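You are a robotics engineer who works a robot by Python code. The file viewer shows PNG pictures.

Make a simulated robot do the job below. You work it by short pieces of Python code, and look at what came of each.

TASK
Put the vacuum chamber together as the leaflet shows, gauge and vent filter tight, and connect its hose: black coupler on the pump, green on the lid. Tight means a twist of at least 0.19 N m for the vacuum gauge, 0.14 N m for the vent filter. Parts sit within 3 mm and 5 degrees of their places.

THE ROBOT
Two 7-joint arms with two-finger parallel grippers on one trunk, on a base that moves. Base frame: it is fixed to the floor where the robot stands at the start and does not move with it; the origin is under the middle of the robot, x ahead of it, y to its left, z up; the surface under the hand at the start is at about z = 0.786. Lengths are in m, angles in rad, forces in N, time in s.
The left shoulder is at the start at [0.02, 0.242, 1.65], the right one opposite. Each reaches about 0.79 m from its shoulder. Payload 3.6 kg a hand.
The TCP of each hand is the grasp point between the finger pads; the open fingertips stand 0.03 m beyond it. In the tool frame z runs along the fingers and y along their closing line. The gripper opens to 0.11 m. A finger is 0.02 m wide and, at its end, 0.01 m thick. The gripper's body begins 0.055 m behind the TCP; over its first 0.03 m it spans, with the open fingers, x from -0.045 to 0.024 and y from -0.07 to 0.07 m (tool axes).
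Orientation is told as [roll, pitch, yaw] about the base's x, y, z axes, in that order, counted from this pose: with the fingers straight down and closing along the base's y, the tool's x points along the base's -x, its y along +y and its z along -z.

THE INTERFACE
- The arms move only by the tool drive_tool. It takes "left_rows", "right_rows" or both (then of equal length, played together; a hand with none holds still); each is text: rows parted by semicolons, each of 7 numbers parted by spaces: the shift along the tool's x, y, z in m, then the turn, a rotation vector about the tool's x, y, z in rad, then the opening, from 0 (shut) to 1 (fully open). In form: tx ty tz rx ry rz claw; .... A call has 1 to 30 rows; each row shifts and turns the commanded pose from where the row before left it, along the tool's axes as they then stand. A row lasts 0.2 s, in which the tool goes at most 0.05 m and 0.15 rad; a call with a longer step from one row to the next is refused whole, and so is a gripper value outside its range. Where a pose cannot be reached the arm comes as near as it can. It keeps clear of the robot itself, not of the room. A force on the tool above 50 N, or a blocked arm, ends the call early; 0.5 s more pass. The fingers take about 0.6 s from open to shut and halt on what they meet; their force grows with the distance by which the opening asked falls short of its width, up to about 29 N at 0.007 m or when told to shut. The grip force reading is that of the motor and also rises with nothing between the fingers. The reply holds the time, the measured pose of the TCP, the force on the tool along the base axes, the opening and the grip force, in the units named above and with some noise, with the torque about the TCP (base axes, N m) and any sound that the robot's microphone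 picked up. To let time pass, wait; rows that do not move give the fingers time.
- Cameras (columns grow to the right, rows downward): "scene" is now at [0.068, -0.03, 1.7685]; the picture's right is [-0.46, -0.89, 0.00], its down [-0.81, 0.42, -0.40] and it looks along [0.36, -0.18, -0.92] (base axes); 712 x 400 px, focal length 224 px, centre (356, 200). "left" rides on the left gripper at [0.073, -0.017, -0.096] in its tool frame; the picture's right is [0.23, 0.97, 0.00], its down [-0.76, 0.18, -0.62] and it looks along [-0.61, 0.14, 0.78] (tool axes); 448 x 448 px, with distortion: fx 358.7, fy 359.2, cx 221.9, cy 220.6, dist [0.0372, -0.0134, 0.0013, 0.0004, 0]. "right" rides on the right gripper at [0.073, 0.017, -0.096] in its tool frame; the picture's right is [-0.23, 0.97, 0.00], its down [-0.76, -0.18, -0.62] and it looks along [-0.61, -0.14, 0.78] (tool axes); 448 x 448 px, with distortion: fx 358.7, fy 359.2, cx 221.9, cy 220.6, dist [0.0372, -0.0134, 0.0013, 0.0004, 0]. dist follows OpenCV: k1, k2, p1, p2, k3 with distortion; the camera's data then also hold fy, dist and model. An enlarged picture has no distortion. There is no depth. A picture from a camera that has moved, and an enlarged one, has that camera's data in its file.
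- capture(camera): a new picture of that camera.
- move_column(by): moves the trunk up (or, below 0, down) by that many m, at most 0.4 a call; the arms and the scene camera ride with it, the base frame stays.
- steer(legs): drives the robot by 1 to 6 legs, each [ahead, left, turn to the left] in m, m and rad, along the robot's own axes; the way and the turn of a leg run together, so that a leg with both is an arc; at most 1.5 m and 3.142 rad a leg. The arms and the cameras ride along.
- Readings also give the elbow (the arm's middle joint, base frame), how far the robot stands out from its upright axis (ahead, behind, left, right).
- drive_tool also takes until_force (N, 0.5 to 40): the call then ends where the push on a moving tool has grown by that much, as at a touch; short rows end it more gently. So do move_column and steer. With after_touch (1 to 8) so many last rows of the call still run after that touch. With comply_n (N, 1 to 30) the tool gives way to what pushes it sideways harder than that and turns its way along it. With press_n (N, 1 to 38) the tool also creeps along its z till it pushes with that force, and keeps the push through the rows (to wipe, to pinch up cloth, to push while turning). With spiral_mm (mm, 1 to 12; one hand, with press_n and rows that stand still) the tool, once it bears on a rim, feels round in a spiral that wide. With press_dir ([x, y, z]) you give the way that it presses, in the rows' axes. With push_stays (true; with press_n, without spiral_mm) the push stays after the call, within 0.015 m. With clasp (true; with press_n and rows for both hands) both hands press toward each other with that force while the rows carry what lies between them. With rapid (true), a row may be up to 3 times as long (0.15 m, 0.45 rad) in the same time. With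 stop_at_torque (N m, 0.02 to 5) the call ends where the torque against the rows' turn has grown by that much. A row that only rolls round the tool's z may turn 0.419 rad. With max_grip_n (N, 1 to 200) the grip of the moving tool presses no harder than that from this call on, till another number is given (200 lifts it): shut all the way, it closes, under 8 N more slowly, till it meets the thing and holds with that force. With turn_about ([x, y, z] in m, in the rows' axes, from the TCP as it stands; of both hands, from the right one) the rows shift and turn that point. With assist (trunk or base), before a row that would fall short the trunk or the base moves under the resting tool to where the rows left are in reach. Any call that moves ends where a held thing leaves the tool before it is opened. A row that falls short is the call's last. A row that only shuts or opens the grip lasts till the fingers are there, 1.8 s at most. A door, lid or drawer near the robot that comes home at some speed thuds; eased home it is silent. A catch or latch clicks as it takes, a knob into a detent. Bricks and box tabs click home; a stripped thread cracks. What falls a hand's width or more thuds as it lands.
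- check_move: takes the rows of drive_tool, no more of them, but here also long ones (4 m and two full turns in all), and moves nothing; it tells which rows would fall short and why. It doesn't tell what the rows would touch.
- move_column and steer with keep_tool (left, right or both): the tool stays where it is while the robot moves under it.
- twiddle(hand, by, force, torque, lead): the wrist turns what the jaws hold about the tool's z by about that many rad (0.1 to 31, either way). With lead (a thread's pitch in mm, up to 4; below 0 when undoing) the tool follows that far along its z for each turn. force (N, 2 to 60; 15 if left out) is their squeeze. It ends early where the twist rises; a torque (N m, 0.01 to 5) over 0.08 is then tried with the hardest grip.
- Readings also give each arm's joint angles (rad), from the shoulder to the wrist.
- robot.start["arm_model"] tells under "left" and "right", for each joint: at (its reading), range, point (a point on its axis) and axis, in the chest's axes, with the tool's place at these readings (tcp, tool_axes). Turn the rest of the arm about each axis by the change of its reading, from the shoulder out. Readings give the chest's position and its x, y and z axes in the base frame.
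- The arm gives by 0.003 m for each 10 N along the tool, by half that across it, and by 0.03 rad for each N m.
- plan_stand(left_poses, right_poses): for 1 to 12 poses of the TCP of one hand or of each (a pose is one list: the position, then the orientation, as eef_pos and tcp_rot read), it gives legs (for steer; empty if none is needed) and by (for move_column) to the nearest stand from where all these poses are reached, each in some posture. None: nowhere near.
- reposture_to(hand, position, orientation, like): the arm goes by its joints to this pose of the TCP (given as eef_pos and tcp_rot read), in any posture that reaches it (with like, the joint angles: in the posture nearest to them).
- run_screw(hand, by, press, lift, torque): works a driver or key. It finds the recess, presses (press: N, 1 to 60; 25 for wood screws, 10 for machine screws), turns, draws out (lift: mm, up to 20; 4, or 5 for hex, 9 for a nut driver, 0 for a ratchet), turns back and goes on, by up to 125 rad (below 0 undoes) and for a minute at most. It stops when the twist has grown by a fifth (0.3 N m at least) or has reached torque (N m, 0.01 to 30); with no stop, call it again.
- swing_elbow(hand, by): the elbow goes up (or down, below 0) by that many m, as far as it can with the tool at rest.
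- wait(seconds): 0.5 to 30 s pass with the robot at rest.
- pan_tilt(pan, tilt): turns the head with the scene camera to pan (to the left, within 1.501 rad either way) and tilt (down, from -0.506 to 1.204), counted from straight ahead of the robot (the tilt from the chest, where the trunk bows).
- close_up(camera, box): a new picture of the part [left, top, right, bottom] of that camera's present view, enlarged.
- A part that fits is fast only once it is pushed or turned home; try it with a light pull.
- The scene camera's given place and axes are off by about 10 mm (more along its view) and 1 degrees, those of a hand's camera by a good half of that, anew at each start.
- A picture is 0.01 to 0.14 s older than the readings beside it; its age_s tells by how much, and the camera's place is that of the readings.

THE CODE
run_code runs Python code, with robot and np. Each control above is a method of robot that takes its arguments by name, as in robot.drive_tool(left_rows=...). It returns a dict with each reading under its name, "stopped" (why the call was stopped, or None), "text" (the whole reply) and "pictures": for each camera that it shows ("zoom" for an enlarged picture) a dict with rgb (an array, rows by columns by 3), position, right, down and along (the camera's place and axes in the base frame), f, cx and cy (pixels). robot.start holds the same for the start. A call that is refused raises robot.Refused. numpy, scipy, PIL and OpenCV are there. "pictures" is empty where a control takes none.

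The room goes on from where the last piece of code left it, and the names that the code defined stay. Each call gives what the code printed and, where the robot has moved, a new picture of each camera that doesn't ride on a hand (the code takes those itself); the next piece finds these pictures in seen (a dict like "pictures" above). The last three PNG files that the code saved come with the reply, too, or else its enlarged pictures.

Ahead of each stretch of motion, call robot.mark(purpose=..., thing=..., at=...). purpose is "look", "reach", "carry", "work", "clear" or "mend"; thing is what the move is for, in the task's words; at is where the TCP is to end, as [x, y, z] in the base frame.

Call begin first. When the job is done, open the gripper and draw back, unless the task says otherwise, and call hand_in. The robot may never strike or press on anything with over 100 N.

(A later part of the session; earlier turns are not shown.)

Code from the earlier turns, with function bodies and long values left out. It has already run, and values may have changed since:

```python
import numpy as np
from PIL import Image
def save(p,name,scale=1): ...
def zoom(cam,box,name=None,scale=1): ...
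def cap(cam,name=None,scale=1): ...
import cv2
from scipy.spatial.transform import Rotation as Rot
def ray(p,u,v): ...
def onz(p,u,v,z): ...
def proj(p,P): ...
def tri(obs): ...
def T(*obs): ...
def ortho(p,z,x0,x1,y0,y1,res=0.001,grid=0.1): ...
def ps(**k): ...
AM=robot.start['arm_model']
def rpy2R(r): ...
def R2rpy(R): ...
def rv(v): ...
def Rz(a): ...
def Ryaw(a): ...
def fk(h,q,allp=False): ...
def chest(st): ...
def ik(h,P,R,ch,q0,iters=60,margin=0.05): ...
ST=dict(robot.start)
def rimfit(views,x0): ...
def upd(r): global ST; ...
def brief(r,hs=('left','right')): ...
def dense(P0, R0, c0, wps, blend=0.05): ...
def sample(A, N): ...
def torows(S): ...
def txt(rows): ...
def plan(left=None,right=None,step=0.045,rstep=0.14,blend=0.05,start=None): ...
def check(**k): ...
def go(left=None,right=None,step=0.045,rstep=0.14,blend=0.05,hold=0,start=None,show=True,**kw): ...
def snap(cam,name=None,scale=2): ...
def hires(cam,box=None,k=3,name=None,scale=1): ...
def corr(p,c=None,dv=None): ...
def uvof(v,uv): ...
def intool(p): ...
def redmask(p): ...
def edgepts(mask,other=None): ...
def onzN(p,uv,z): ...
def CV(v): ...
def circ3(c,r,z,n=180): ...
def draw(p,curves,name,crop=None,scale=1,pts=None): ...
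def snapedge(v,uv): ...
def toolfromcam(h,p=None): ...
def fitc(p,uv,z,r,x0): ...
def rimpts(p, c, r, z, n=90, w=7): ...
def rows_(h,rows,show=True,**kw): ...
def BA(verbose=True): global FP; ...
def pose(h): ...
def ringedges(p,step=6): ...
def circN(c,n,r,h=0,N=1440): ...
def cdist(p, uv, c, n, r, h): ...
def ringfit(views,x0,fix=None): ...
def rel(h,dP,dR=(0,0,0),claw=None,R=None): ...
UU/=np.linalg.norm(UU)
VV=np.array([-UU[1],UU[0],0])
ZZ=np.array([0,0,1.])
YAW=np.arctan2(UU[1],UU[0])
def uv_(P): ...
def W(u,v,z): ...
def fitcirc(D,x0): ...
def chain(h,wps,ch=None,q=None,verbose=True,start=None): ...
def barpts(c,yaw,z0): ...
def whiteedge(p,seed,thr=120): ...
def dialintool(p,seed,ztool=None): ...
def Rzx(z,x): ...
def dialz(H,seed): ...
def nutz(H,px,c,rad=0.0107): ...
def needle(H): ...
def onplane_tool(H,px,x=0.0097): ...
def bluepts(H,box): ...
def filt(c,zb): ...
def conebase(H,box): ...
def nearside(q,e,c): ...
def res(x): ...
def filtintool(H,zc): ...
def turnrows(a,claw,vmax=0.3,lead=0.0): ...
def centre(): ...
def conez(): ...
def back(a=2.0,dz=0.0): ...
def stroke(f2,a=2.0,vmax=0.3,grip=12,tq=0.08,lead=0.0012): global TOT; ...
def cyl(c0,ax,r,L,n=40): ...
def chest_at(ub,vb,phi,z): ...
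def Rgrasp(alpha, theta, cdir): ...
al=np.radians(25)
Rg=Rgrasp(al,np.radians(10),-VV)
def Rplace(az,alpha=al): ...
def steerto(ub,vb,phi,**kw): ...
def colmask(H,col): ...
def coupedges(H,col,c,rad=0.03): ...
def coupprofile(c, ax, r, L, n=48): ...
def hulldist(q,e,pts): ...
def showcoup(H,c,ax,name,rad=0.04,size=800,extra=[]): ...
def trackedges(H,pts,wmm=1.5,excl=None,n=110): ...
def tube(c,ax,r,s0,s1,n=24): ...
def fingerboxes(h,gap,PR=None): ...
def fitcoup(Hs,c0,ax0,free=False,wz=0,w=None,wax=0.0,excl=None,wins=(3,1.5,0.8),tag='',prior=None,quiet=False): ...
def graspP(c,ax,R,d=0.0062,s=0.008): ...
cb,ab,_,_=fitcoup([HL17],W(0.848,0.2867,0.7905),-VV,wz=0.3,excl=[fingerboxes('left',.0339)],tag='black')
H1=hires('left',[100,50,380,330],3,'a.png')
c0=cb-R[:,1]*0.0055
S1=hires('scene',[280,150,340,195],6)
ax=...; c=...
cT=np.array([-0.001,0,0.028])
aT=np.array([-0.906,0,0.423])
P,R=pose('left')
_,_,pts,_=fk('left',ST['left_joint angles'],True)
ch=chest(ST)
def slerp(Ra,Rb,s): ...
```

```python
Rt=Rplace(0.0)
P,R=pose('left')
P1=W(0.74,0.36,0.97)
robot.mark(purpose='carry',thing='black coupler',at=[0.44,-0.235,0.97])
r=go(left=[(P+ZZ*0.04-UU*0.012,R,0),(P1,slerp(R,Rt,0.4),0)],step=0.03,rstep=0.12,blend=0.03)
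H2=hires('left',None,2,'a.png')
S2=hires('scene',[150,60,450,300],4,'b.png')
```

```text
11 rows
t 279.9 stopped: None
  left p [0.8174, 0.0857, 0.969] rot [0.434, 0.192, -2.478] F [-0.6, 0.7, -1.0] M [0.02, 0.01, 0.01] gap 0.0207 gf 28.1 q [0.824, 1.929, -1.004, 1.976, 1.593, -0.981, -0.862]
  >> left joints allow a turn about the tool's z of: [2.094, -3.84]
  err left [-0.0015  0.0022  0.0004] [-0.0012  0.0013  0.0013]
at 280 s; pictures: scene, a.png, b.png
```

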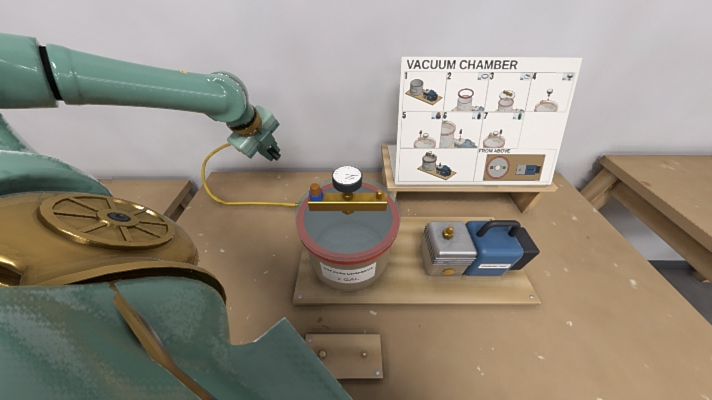

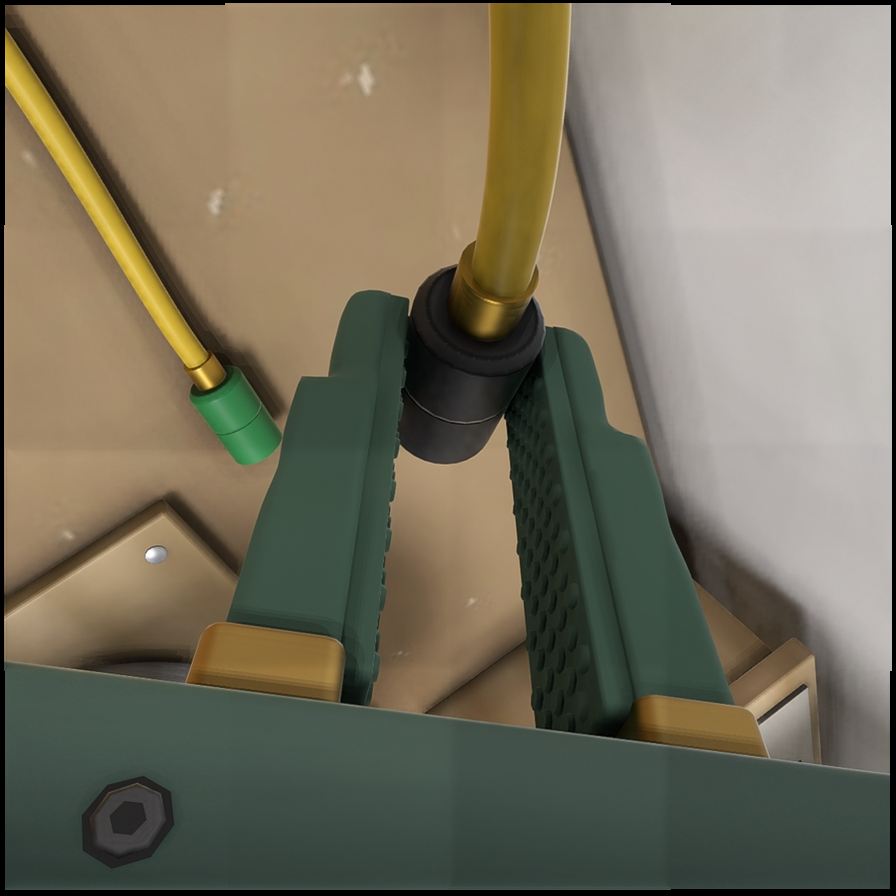

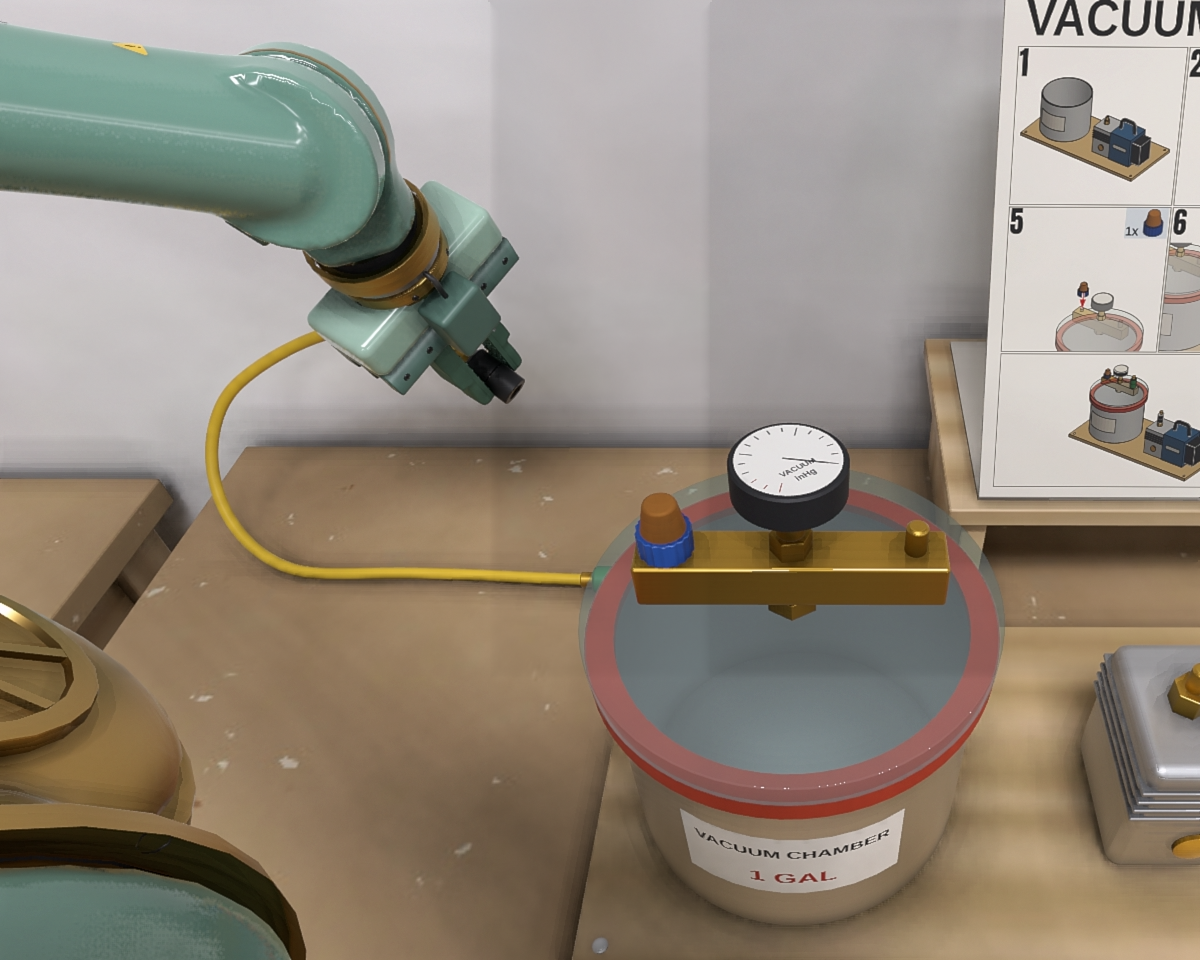

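```python
import time
NS=26; LH=0.65
def simhose(X,path,Lg=0.11,mc=0.35,mu=0.6,T=None,dt=4e-4,LH=0.65,rec=False):
    # X: nodes (uvz), node0=black centre, node1=ferrule end, ... last two = green; path: list of (c,dir_of_hose,duration)
    w=1.0; EI=w*Lg**3; n=len(X); ds=LH/(n-3); l0=np.full(n-1,ds); l0[0]=0.028; l0[-1]=0.04
    m=np.full(n,w*ds/9.81); m[-2:]+=mc/9.81/2
    rad=np.full(n,0.0047); rad[-2:]=0.0105
    kb=np.full(n-2,EI/ds); kb[0]*=2; kb[-1]*=2
    X=X.copy(); V=np.zeros_like(X); out=[]
    c0=X[0].copy(); d0=X[1]-X[0]; d0/=np.linalg.norm(d0)
    for c1,d1,T in path:
        K=int(T/dt)
        for k in range(K):
            s=(k+1)/K; d=d0+(d1-d0)*s; d/=np.linalg.norm(d); X[0]=c0+(c1-c0)*s; X[1]=X[0]+d*l0[0]
            E=X[1:]-X[:-1]; l=np.sqrt((E*E).sum(1)); t=E/l[:,None]
            f=(1500*(l-l0))[:,None]*t
            cs=(t[1:]*t[:-1]).sum(1)[:,None]
            f[:-1]-=kb[:,None]*(t[1:]-cs*t[:-1])/l[:-1,None]; f[1:]-=kb[:,None]*(t[:-1]-cs*t[1:])/l[1:,None]
            F=np.zeros_like(X); F[:-1]+=f; F[1:]-=f; F[:,2]-=m*9.81
            zb=np.where((X[:,0]>0.40)&(X[:,0]<0.66)&(X[:,1]<0.27)&(X[:,1]>-0.3),0.78+np.clip(np.minimum(X[:,0]-0.40,0.27-X[:,1]),0,0.012),0.78)
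            Nn=np.maximum(0,(zb+rad-X[:,2]))*800*(X[:,0]>0.228); F[:,2]+=Nn-np.where(Nn>0,V[:,2]*m*300,0)
            dp=X[:,:2]-[0.529,0.142]; rp=np.sqrt((dp*dp).sum(1)); pr=np.where(X[:,2]>0.935,0.108,0.097)+rad-rp; pz=0.963+rad-X[:,2]
            ins=(pr>0)&(pz>0)
            if ins.any():
                side=ins&(pr<pz); F[side,:2]+=800*(pr[side]/rp[side])[:,None]*dp[side]; top=ins&~side; F[top,2]+=800*pz[top]
            V+=F/m[:,None]*dt; V*=1-3*dt
            vt=np.sqrt((V[:,:2]**2).sum(1))+1e-9; V[:,:2]*=np.maximum(0,1-mu*Nn*dt/m/vt)[:,None]
            V[:2]=0; X+=V*dt
        c0=np.array(c1); d0=np.array(d1); out.append(X.copy())
    return out
def hose0(LH=0.65,n=27):
    leg=(LH-np.pi*0.07)/2; s=np.linspace(0,LH,n-2); pts=[]
    for x in s:
        if x<leg: pts.append([0.8488,0.315+x,0.785])
        elif x<leg+np.pi*0.07: a=(x-leg)/0.07; pts.append([0.7788+0.07*np.cos(a),0.315+leg+0.07*np.sin(a),0.785])
        else: pts.append([0.7088,0.315+LH-x,0.785])
    X=np.array([[0.8488,0.287,0.79]]+pts+[[0.7088,0.275,0.79]]); X[1,2]=0.79; X[-2,2]=0.79; return X
P,R=pose('left'); cnow=uv_(P+R@cT); dnow=uv_(-R@aT); print(cnow,dnow)
def toW(X): return np.array([W(*x) for x in X])
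def dens(X,k=4): return np.array([X[i]+(X[i+1]-X[i])*s for i in range(len(X)-1) for s in np.arange(k)/k])
t0=time.time(); res={}
for Lg in (0.06,0.085,0.11):
    res[Lg]=simhose(hose0(),[(np.array([0.835,0.287,0.83]),np.array([0,1.,0]),0.3),(cnow,dnow,1.5),(cnow,dnow,1.0)],Lg=Lg)[-1]; print(Lg,res[Lg][-1],time.time()-t0)
draw(corr(S2),[toW(dens(x)) for x in res.values()],'a.png'); draw(corr(H2),[toW(dens(x)) for x in res.values()],'b.png')
```

```text
[0.7499 0.3585 0.9453] [0.283  0.786  0.5494]
0.06 [0.7088 0.275  0.7903] 0.9770603179931641
0.085 [0.7088 0.275  0.7903] 1.9800503253936768
0.11 [0.7165 0.2767 0.7903] 2.9900472164154053
at 280 s; pictures: a.png, b.png
```

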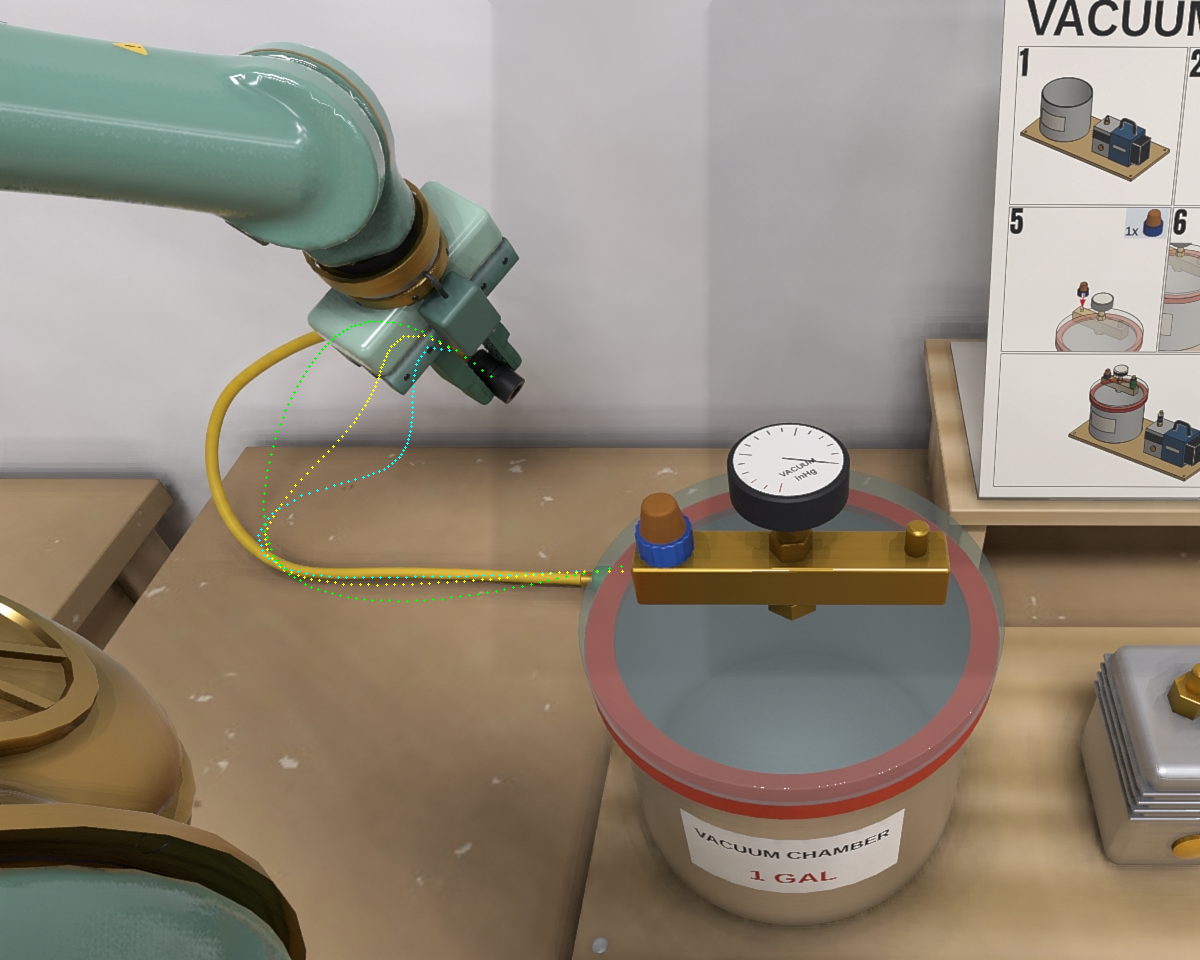

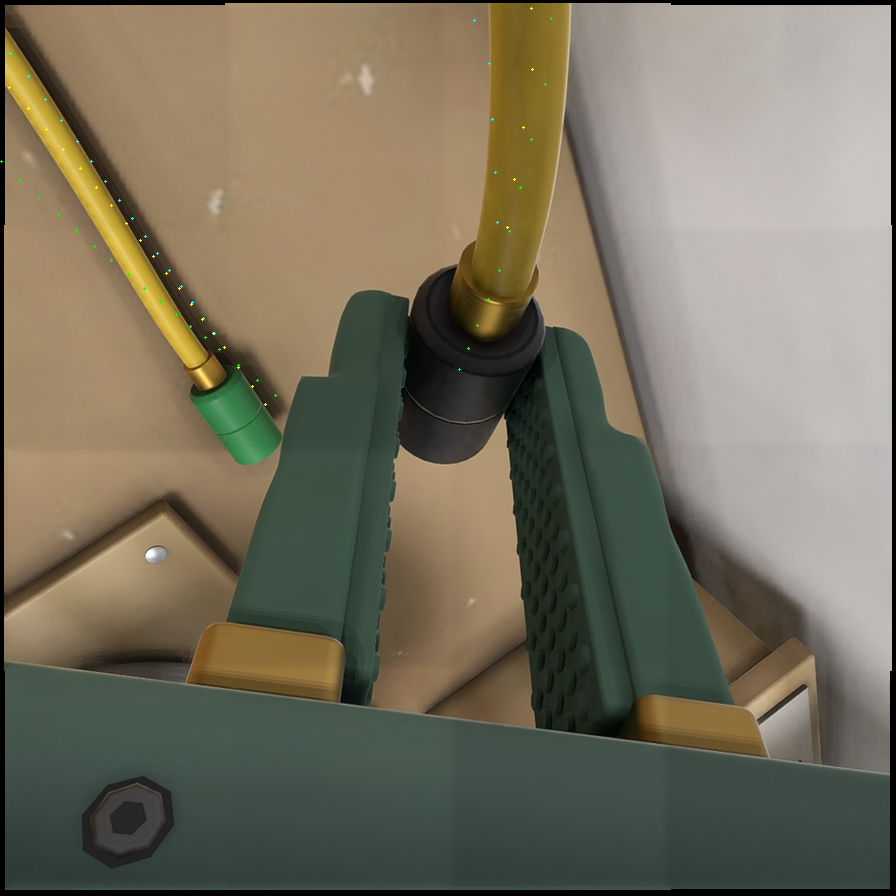

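```python
def cr(a,b): return np.stack([a[:,1]*b[:,2]-a[:,2]*b[:,1],a[:,2]*b[:,0]-a[:,0]*b[:,2],a[:,0]*b[:,1]-a[:,1]*b[:,0]],1)
def logs(Q):
    M=np.einsum('nji,njk->nik',Q[:-1],Q[1:]); v=0.5*np.stack([M[:,2,1]-M[:,1,2],M[:,0,2]-M[:,2,0],M[:,1,0]-M[:,0,1]],1)
    s=np.sqrt((v*v).sum(1))+1e-12; return v*(np.arcsin(np.minimum(s,1))/s)[:,None]
def rod0(LH=0.65,n=21):
    X=hose0(LH,n); X[:,2]=0.787; E=np.diff(X,axis=0); l0=np.linalg.norm(E,axis=1)
    Q=np.array([Rzx(e,[0,0,1]) for e in E]); return dict(X=X,Q=Q,l0=l0,k0=logs(Q))
def simrod(S,path,Lg=0.15,mc=0.4,mu=0.6,gj=0.8,pre=1.0,dt=4e-4,damp=4,hold=None):
    X=S['X'].copy(); Q=S['Q'].copy(); l0=S['l0']; k0=S['k0']*pre; n=len(X); ds=l0[1]
    m=np.full(n,ds/9.81); m[-2:]+=mc/9.81/2; rad=np.full(n,0.0047); rad[-2:]=0.0105
    kb=np.outer(np.full(n-2,Lg**3/ds),[1,1,gj]); kb[0]*=2; kb[-1]*=2
    I=np.full(n-1,m[1]*ds*ds*0.25); V=np.zeros_like(X); Om=np.zeros((n-1,3)); out=[]; ks=3000
    c0=X[0].copy(); Q0=Q[0].copy()
    for c1,Q1,T in path:
        K=int(T/dt); dQ=Rot.from_rotvec(Rot.from_matrix(Q1@Q0.T).as_rotvec()/K).as_matrix(); Qc=Q0.copy()
        for k in range(K):
            Qc=dQ@Qc; X[0]=c0+(c1-c0)*(k+1)/K; Q[0]=Qc; X[1]=X[0]+Qc[:,2]*l0[0]
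            d=Q[:,:,2]*l0[:,None]; f=ks*(X[1:]-X[:-1]-d)
            F=np.zeros_like(X); F[:-1]+=f; F[1:]-=f; F[:,2]-=m*9.81
            Tq=cr(d,f); M=np.einsum('nij,nj->ni',Q[:-1]+Q[1:],kb*(logs(Q)-k0))*0.5; Tq[:-1]+=M; Tq[1:]-=M
            zb=0.78+np.clip(np.minimum(np.minimum(X[:,0]-0.40,0.27-X[:,1]),0.66-X[:,0]),0,0.012)
            Nn=np.maximum(0,(zb+rad-X[:,2]))*800*(X[:,0]>0.228); F[:,2]+=Nn-np.where(Nn>0,V[:,2]*m*300,0)
            dp=X[:,:2]-[0.529,0.142]; rp=np.sqrt((dp*dp).sum(1)); pr=np.where(X[:,2]>0.935,0.108,0.097)+rad-rp; pz=0.963+rad-X[:,2]
            ins=(pr>0)&(pz>0)
            if ins.any():
                side=ins&(pr<pz); F[side,:2]+=800*(pr[side]/rp[side])[:,None]*dp[side]; top=ins&~side; F[top,2]+=800*pz[top]
            V+=F/m[:,None]*dt; V*=1-damp*dt; Om+=Tq/I[:,None]*dt; Om*=1-40*dt
            vt=np.sqrt((V[:,:2]**2).sum(1))+1e-9; V[:,:2]*=np.maximum(0,1-mu*Nn*dt/m/vt)[:,None]
            V[:2]=0; Om[0]=0; X+=V*dt
            Q=Rot.from_rotvec(Om*dt).as_matrix()@Q
        c0=np.array(c1); Q0=Q1.copy(); out.append(dict(S,X=X.copy(),Q=Q.copy()))
    return out
Buv=np.array([UU,VV,ZZ])
Qrel=(Buv@Rg).T@rod0()['Q'][0]
def endpose(P,R): return uv_(P+R@cT),Buv@R@Qrel
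t0=time.time(); res={}
for Lg,pre in ((0.13,1),(0.16,1),(0.2,1),(0.16,0)):
    res[Lg,pre]=simrod(rod0(),[(np.array([0.835,0.287,0.83]),rod0()['Q'][0],0.3),(*endpose(P,R),1.5),(*endpose(P,R),0.7)],Lg=Lg,pre=pre)[-1]; print(Lg,res[Lg,pre]['X'][-1],time.time()-t0)
draw(corr(S2),[toW(dens(x['X'],6)) for x in res.values()],'a.png'); draw(corr(H2),[toW(dens(x['X'],12)) for x in res.values()],'b.png')
```

```text
0.13 [0.7088 0.275  0.7903] 1.90132474899292
0.16 [0.7088 0.275  0.7903] 3.0460076332092285
0.2 [0.7087 0.275  0.7903] 4.630391597747803
0.16 [0.7123 0.2782 0.7904] 6.1459739208221436
at 280 s; pictures: a.png, b.png
```

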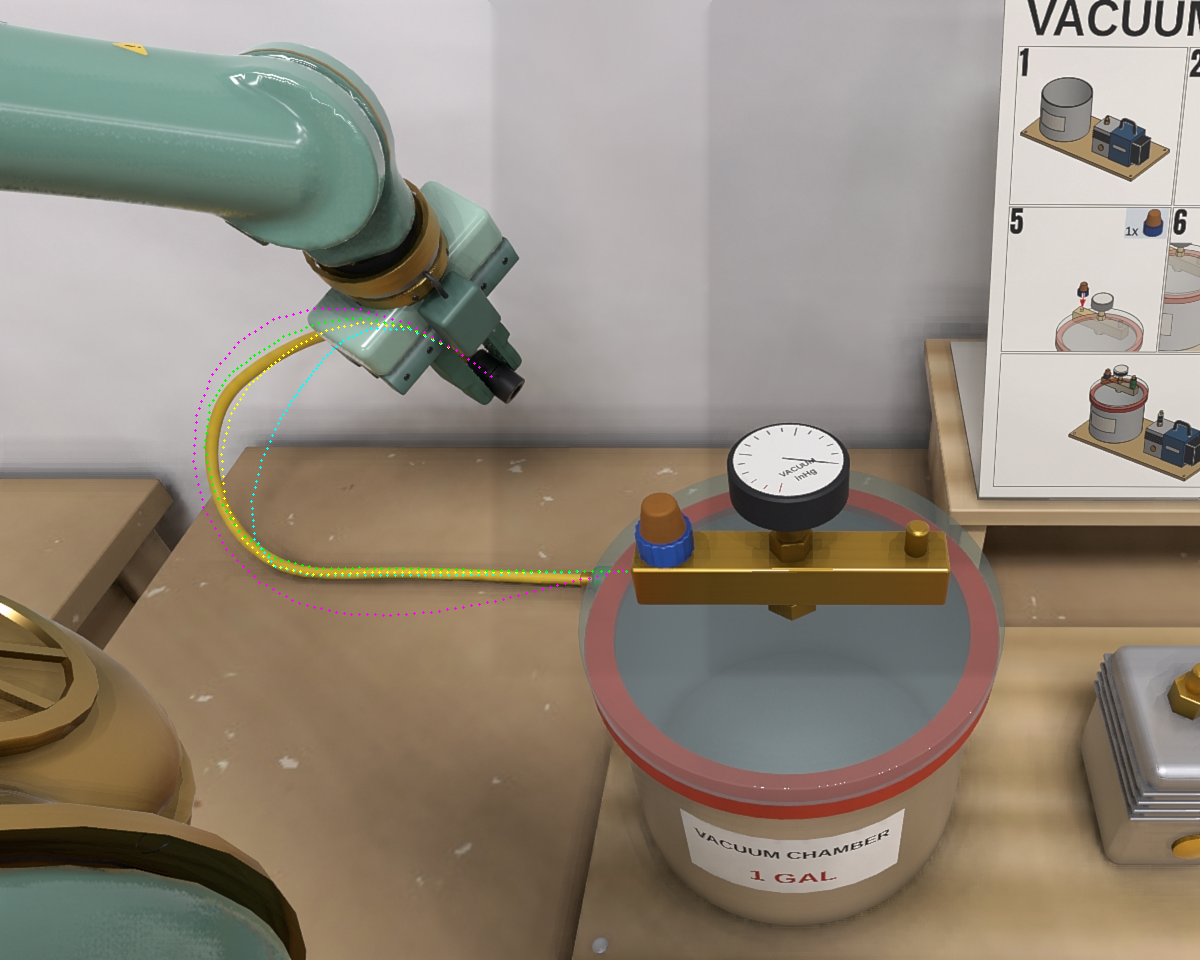

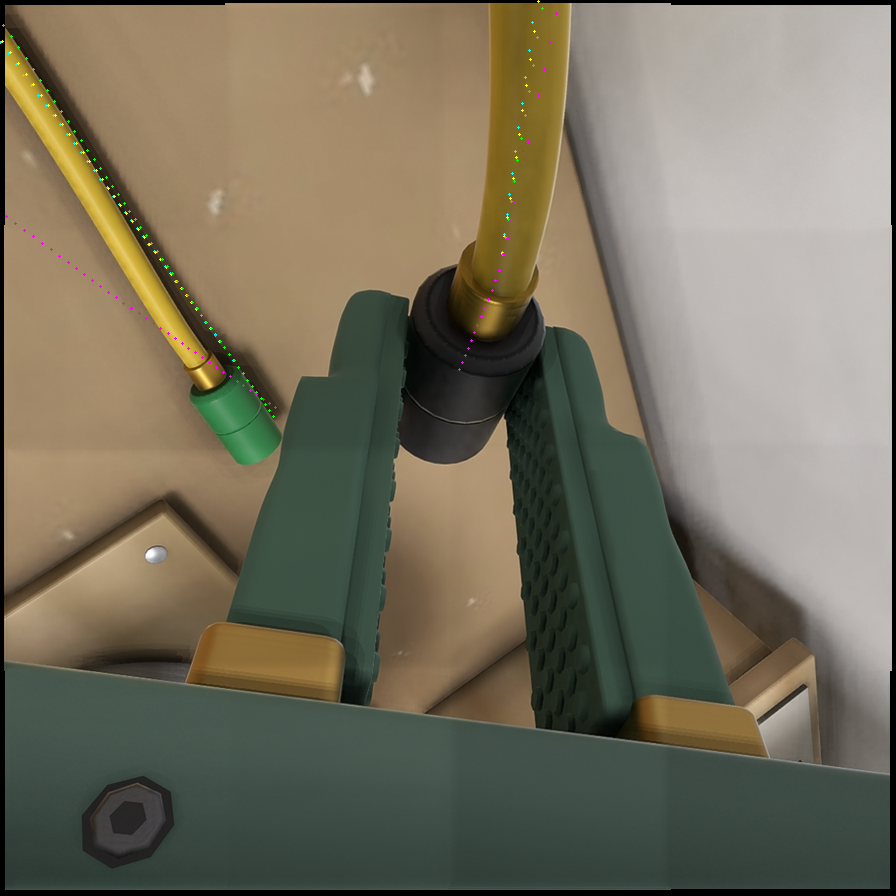

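```python
def atc(c,R): return np.array(c,float),Buv@R@Qrel
def top(outs,name,size=900):
    im=np.full((size,size*2,3),255,np.uint8); s=size/1.0
    def tp(x): return (int((0.65-x[1])*s),int((1.0-x[0])*s))
    def sd(x): return (size+int((0.65-x[1])*s),int((1.65-x[2])*s))
    cv2.rectangle(im,tp([0.876,0.62]),tp([0.228,-0.4]),(150,120,80),1); cv2.rectangle(im,tp([0.66,0.27]),tp([0.40,-0.3]),(200,170,100),1)
    cv2.circle(im,tp([0.529,0.142]),int(0.108*s),(200,0,0),1); cv2.circle(im,tp([0.529,0.142]),int(0.0265*s),(0,0,0),1); cv2.circle(im,tp([0.529,0.202]),int(0.012*s),(0,0,200),1); cv2.circle(im,tp([0.508,-0.073]),5,(0,0,0),1)
    cv2.rectangle(im,tp([0.34,0.21]),tp([0.28,0.06]),(200,170,100),1)
    cv2.line(im,sd([0,0.62,0.78]),sd([0,-0.35,0.78]),(150,120,80),1); cv2.rectangle(im,sd([0,0.25,0.963]),sd([0,0.034,0.792]),(200,0,0),1); cv2.rectangle(im,sd([0,0.168,1.056]),sd([0,0.116,1.034]),(0,0,0),1); cv2.rectangle(im,sd([0,0.212,1.03]),sd([0,0.07,0.963]),(0,0,0),1)
    cols=[(0,180,180),(200,160,0),(0,180,0),(255,0,255),(0,100,255),(255,0,0),(100,100,100),(0,0,0)]
    for i,o in enumerate(outs):
        for f in(tp,sd):
            cv2.polylines(im,[np.array([f(x) for x in o['X']],np.int32)],False,cols[i%8],2); cv2.line(im,f(o['X'][-2]),f(o['X'][-1]),cols[i%8],9)
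    Image.fromarray(im).save(name)
SR=simrod(rod0(),[(np.array([0.835,0.287,0.83]),rod0()['Q'][0],0.3),(*endpose(P,R),1.5),(*endpose(P,R),0.7)],Lg=0.175)[-1]
outs=[]
for mc in (0.2,0.5,1.0):
    o=simrod(SR,[(*atc([0.5,0.35,1.35],Rplace(0)),2),(*atc([0.5,0.35,1.35],Rplace(0)),2)],Lg=0.175,mc=mc)[-1]; print(mc,o['X'][-1]-o['X'][0],o['X'][:,2].max()-1.35); outs.append(o)
top(outs,'a.png')
```

```text
0.2 [-0.0159  0.1031 -0.4262] 0.0757305050865198
0.5 [-0.0037  0.1147 -0.4874] 0.06577337763642732
1.0 [ 0.055   0.0942 -0.5367] 0.05655412940178062
at 280 s; pictures: a.png
```

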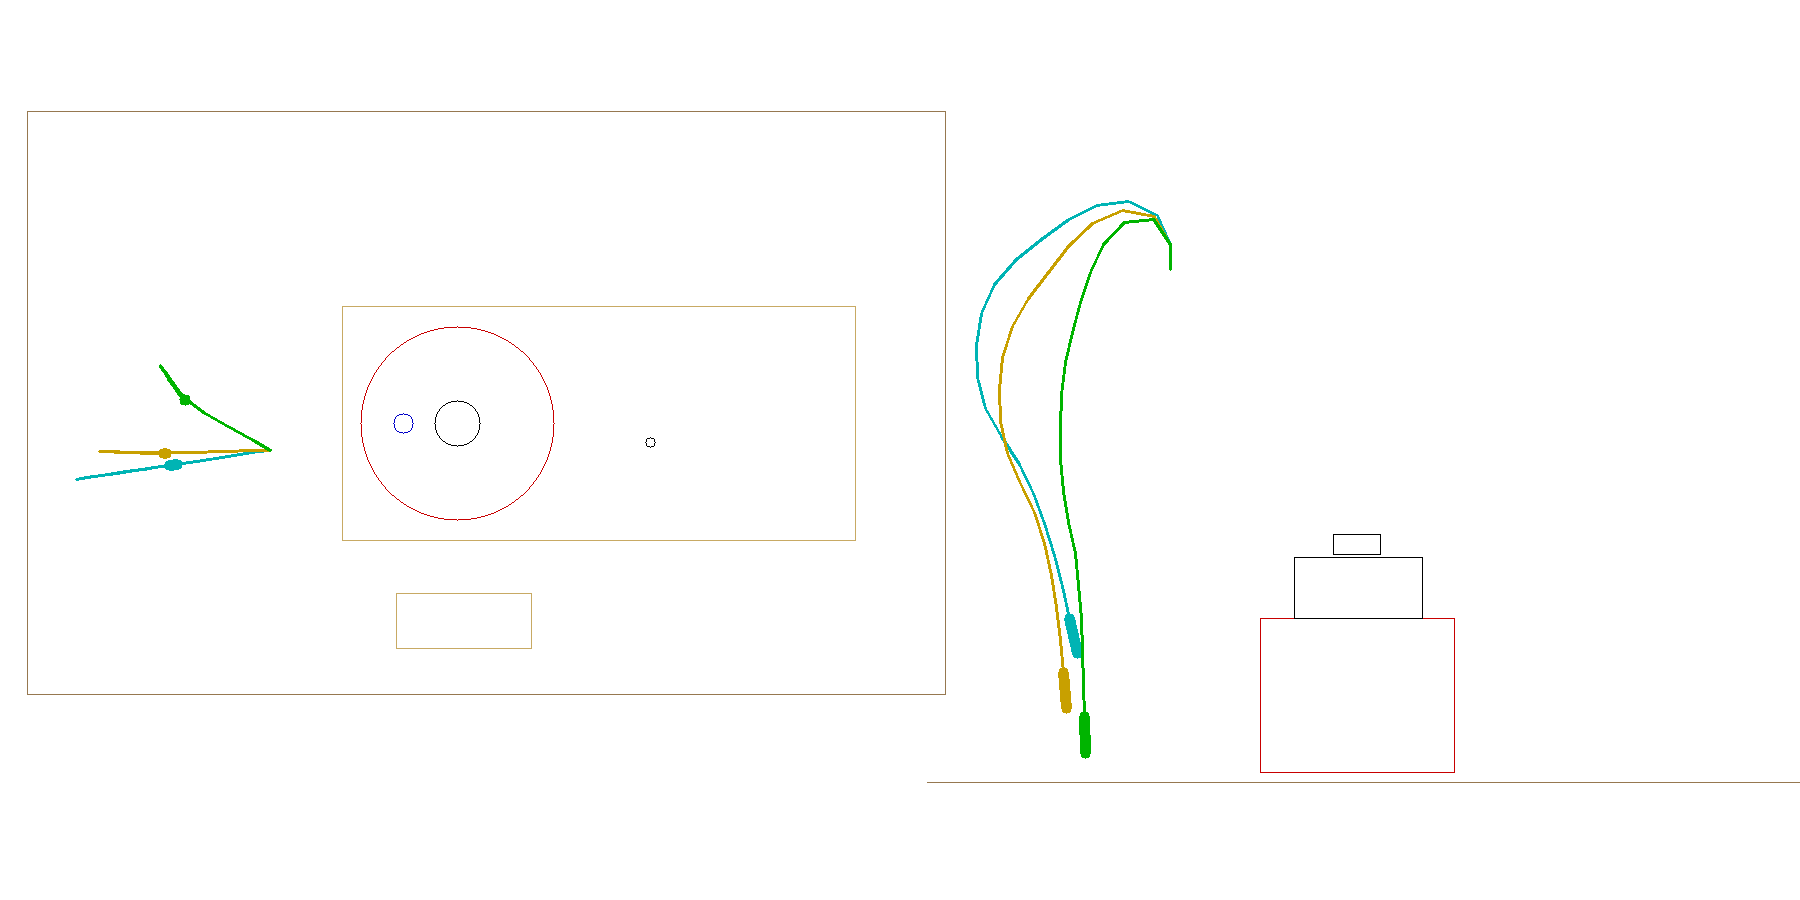

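```python
Rn=R.copy(); Rs=Rz(np.radians(22))@Rn
def trial(pts,mc,mu=0.6,S=None):
    return simrod(SR if S is None else S,[(*atc(c,Rr),T) for c,Rr,T in pts],Lg=0.175,mc=mc,mu=mu)
R0=Rplace(0)
base_=[([0.73,0.36,1.17],Rn,1.2),([0.478,0.42,1.17],Rs,1.5)]
p1=[([0.31,0.22,1.28],R0,1.5),([0.33,0.05,1.15],R0,1.0),([0.46,-0.06,1.02],R0,1.0),([0.508,-0.073,0.93],R0,0.7),([0.508,-0.073,0.93],R0,0.7)]
o1=trial(base_+p1,0.3); top(o1,'a.png')
o2=trial(base_+p1,0.7); top(o2,'b.png')
for o in(o1,o2): print([x['X'][-1].round(3).tolist() for x in o])
```

```text
[[0.705, 0.275, 0.79], [0.655, 0.342, 0.79], [0.365, 0.372, 0.813], [0.315, 0.28, 0.79], [0.315, 0.28, 0.79], [0.315, 0.28, 0.79], [0.315, 0.28, 0.79]]
[[0.709, 0.275, 0.79], [0.708, 0.276, 0.79], [0.522, 0.342, 0.79], [0.459, 0.328, 0.79], [0.459, 0.328, 0.79], [0.459, 0.328, 0.79], [0.459, 0.328, 0.79]]
at 280 s; pictures: a.png, b.png
```

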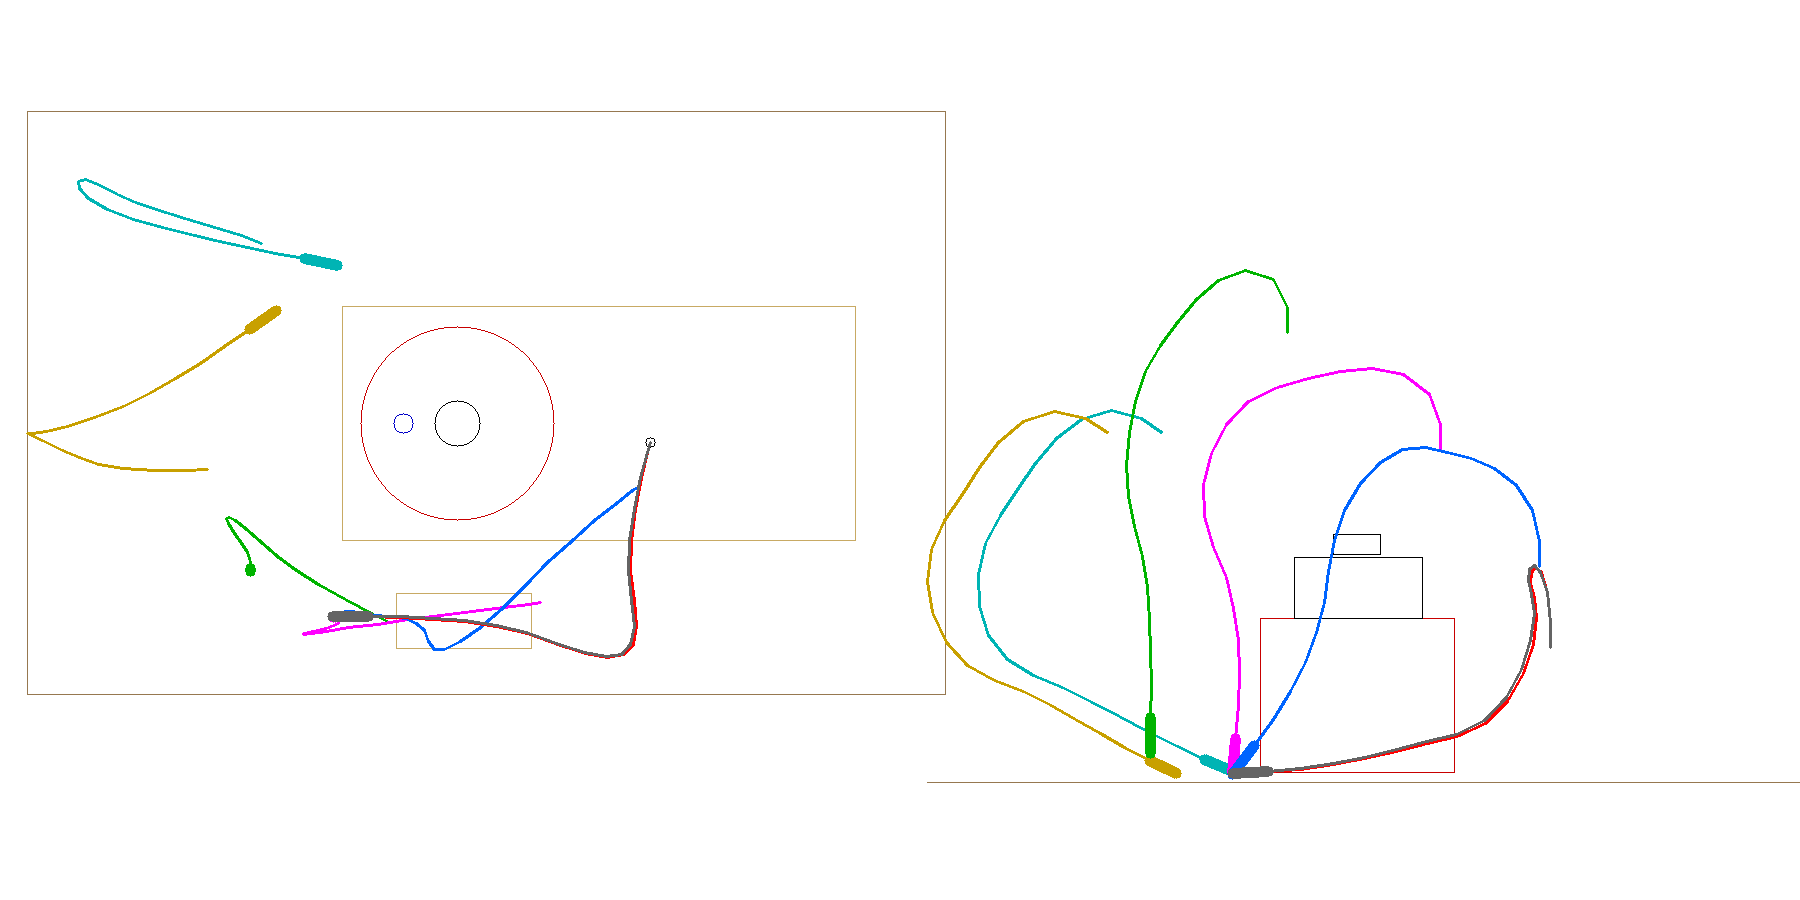

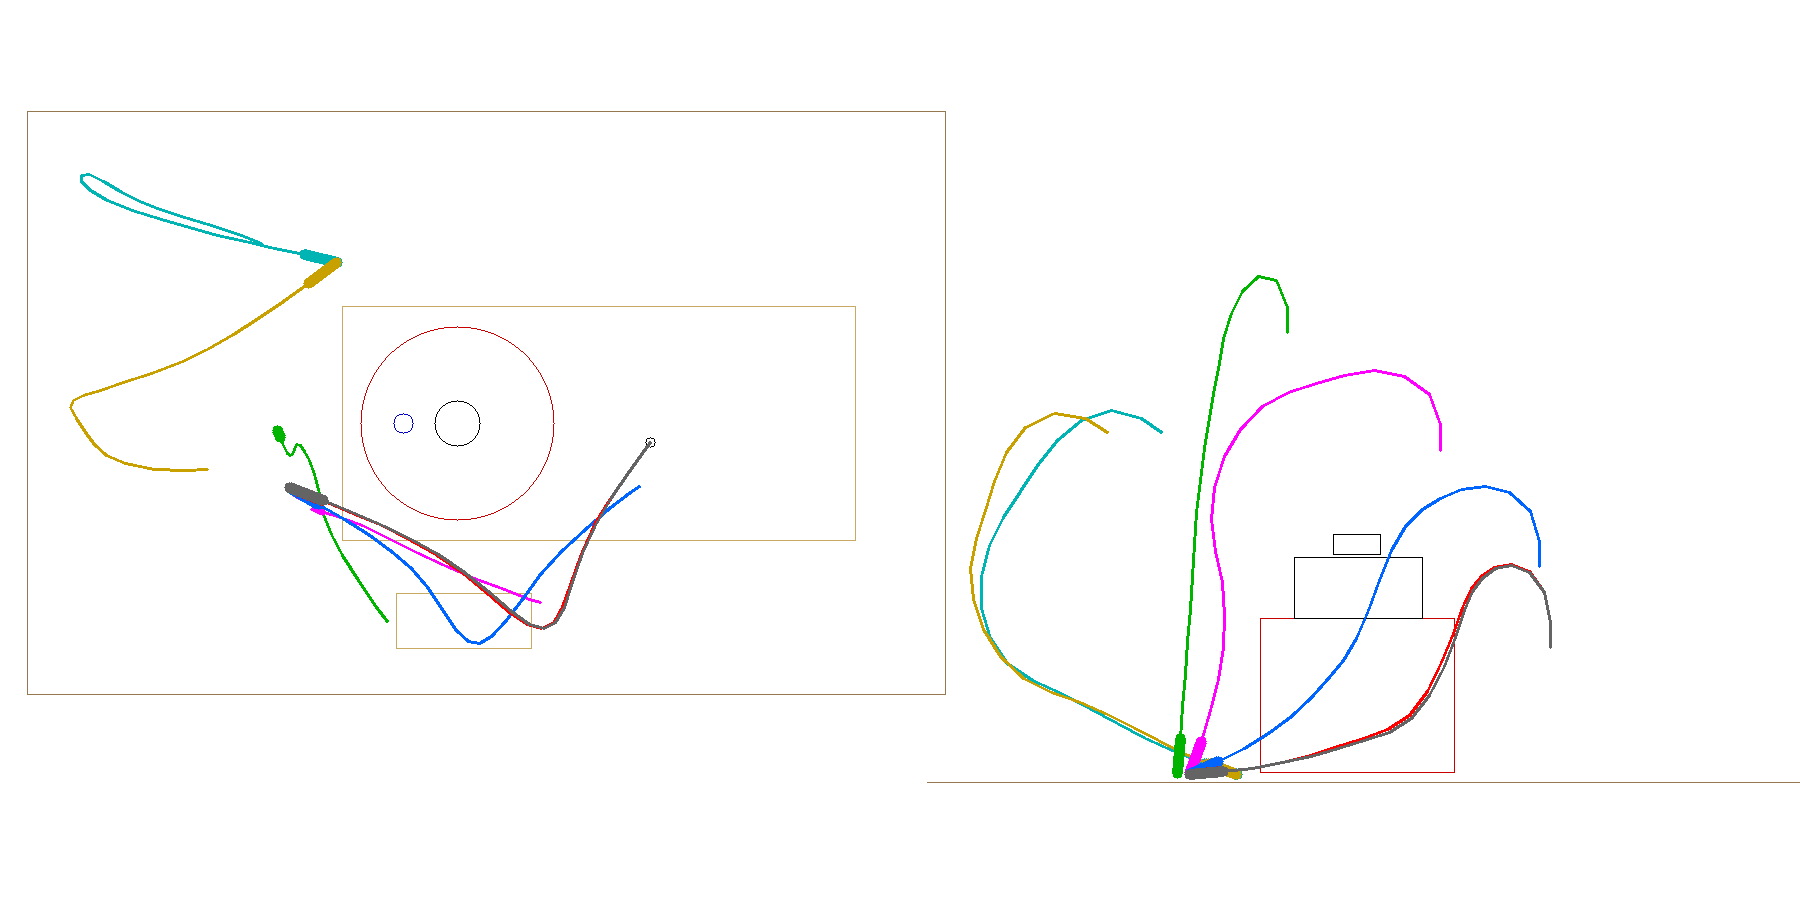

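```python
def tcpfor(cuv,R,cT_=None): return W(*cuv)-R@(cT if cT_ is None else cT_)
P,R=pose('left'); q0=np.array(ST['left_joint angles'])
def after(ub,vb,phi,z):
    ch=chest_at(ub,vb,phi,z); x,y,h=ST['robot x, y, heading']; Rr=Rz(YAW+phi-h)
    Pn=W(ub,vb,0)+Rr@(P-np.array([x,y,0]))+ZZ*(z-chest(ST)[0][2]); q,e=ik('left',Pn,Rr@R,ch,q0); return ch,Pn,Rr@R,q
dg=np.radians
for st in [(-0.06,-0.08,dg(-15),1.38),(-0.08,-0.03,dg(-25),1.38),(-0.03,-0.12,dg(-10),1.40)]:
    ch,Pn,Rn_,q=after(*st); print('stand',st,'hand',uv_(Pn).round(3),q.round(2))
    Ra=Rplace(dg(-25),dg(45)); Rb=Rplace(dg(-10),dg(32))
    cd=np.cos(dg(85))*UU+np.sin(dg(85))*VV; Rgg=Rgrasp(al,0,cd)
    wps=[(tcpfor([0.38,0.30,1.2],Ra),Ra,0),(tcpfor([0.38,0.12,1.08],Rb),Rb,0),(tcpfor([0.45,-0.05,1.0],R0),R0,0),(tcpfor([0.508,-0.073,0.93],R0),R0,0),
         (tcpfor([0.40,-0.05,1.05],R0),R0,0),(tcpfor([0.38,0.33,1.0],Rgg),Rgg,0),(tcpfor([0.42,0.40,0.79],Rgg),Rgg,0),(tcpfor([0.40,0.30,1.0],Rgg),Rgg,0),(tcpfor([0.45,0.09,1.09],R0),R0,0),(tcpfor([0.529,0.082,1.017],R0),R0,0)]
    chain('left',wps,ch,q,start=(Pn,Rn_))
```

```text
stand (-0.06, -0.08, np.float64(-0.2617993877991494), 1.38) hand [0.458 0.39  1.181] [ 0.74  1.75 -0.93  1.86  1.6  -1.17 -0.83]
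[ 0.26  2.37 -1.04  2.28  1.18  0.23 -2.64] err 0.0002 elbow uvz [0.063 0.382 1.582] wrist [0.241 0.365 1.355]
[ 1.34  1.29 -2.22  2.46  0.1  -1.5  -0.78] err 0.0210 elbow uvz [0.205 0.403 1.334] wrist [0.204 0.153 1.189]
[ 1.05  0.51 -1.91  1.84  0.47 -1.98 -0.46] err 0.0088 elbow uvz [0.296 0.206 1.22 ] wrist [ 0.253 -0.05   1.093]
[ 1.05  0.31 -2.02  1.37  0.35 -1.61 -0.48] err 0.0001 elbow uvz [0.295 0.149 1.208] wrist [ 0.311 -0.073  1.023]
[ 0.96  0.55 -1.78  2.1   0.6  -2.31 -0.42] err 0.0000 elbow uvz [0.283 0.221 1.207] wrist [ 0.203 -0.05   1.143]
[ 1.76  1.18 -2.48  2.03  1.43 -1.62 -2.88] err 0.0591 elbow uvz [0.239 0.381 1.378] wrist [0.338 0.191 1.183]
[ 1.1   0.86 -2.48  1.24  0.85 -0.76 -2.88] err 0.0815 elbow uvz [0.264 0.317 1.256] wrist [0.334 0.286 0.977]
[ 1.77  1.07 -2.48  1.98  1.49 -1.58 -2.88] err 0.0815 elbow uvz [0.263 0.359 1.384] wrist [0.357 0.17  1.186]
[ 1.3   1.04 -2.05  2.3   0.38 -1.82 -0.58] err 0.0537 elbow uvz [0.262 0.348 1.313] wrist [0.253 0.09  1.183]
[ 1.27  0.85 -2.09  1.85  0.24 -1.5  -0.56] err 0.0002 elbow uvz [0.29  0.302 1.293] wrist [0.332 0.082 1.11 ]
stand (-0.08, -0.03, np.float64(-0.4363323129985824), 1.38) hand [0.511 0.343 1.181] [ 0.74  1.75 -0.93  1.86  1.6  -1.17 -0.83]
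[ 0.69  2.39 -1.33  2.41  0.86 -0.06 -2.22] err 0.0001 elbow uvz [0.04  0.439 1.549] wrist [0.241 0.365 1.355]
[ 1.19  1.25 -2.13  2.41  0.18 -1.72 -0.59] err 0.0550 elbow uvz [0.268 0.393 1.316] wrist [0.215 0.15  1.168]
[ 1.    0.55 -1.82  1.81  0.55 -2.08 -0.39] err 0.0319 elbow uvz [0.315 0.206 1.214] wrist [ 0.253 -0.05   1.093]
[ 1.02  0.37 -1.94  1.34  0.42 -1.68 -0.44] err 0.0001 elbow uvz [0.31  0.152 1.205] wrist [ 0.311 -0.073  1.023]
[ 0.89  0.57 -1.66  2.05  0.7  -2.44 -0.33] err 0.0001 elbow uvz [0.301 0.217 1.196] wrist [ 0.203 -0.05   1.143]
[ 1.81  1.35 -2.51  2.07  1.48 -1.65 -2.91] err 0.0346 elbow uvz [0.257 0.412 1.374] wrist [0.352 0.21  1.19 ]
[ 1.1   0.94 -2.51  1.29  1.   -0.74 -2.91] err 0.0564 elbow uvz [0.3   0.326 1.264] wrist [0.357 0.294 0.982]
[ 1.82  1.23 -2.51  2.01  1.54 -1.59 -2.91] err 0.0564 elbow uvz [0.283 0.386 1.382] wrist [0.372 0.187 1.192]
[ 1.37  1.04 -2.14  2.32  0.56 -2.04 -0.35] err 0.0295 elbow uvz [0.314 0.336 1.323] wrist [0.253 0.09  1.183]
[ 1.35  0.88 -2.21  1.88  0.39 -1.65 -0.38] err 0.0002 elbow uvz [0.333 0.293 1.308] wrist [0.332 0.082 1.11 ]
stand (-0.03, -0.12, np.float64(-0.17453292519943295), 1.4) hand [0.445 0.393 1.201] [ 0.74  1.74 -0.92  1.85  1.6  -1.18 -0.83]
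[ 0.14  2.31 -1.01  2.2   1.05  0.34 -2.63] err 0.0002 elbow uvz [0.076 0.358 1.593] wrist [0.241 0.365 1.355]
[ 1.44  1.31 -2.43  2.44 -0.06 -1.39 -0.77] err 0.0053 elbow uvz [0.185 0.389 1.363] wrist [0.198 0.152 1.196]
[ 1.04  0.5  -2.01  1.85  0.38 -1.94 -0.43] err 0.0001 elbow uvz [0.295 0.197 1.238] wrist [ 0.253 -0.05   1.093]
[ 1.02  0.3  -2.1   1.38  0.28 -1.59 -0.43] err 0.0001 elbow uvz [0.297 0.137 1.222] wrist [ 0.311 -0.073  1.023]
[ 0.96  0.56 -1.91  2.12  0.49 -2.24 -0.41] err 0.0000 elbow uvz [0.281 0.216 1.227] wrist [ 0.203 -0.05   1.143]
[ 1.68  1.11 -2.52  2.    1.3  -1.54 -2.88] err 0.0708 elbow uvz [0.24  0.355 1.389] wrist [0.333 0.182 1.177]
[ 1.03  0.81 -2.52  1.11  0.72 -0.61 -2.88] err 0.0865 elbow uvz [0.255 0.292 1.258] wrist [0.328 0.292 0.978]
[ 1.7   1.02 -2.52  1.96  1.37 -1.51 -2.88] err 0.0865 elbow uvz [0.262 0.335 1.395] wrist [0.351 0.161 1.181]
[ 1.2   1.07 -2.03  2.28  0.2  -1.7  -0.65] err 0.0642 elbow uvz [0.238 0.344 1.322] wrist [0.253 0.09  1.183]
[ 1.18  0.86 -2.06  1.83  0.1  -1.41 -0.6 ] err 0.0002 elbow uvz [0.274 0.295 1.297] wrist [0.332 0.082 1.11 ]
at 280 s; pictures: none, as the robot has not moved
```

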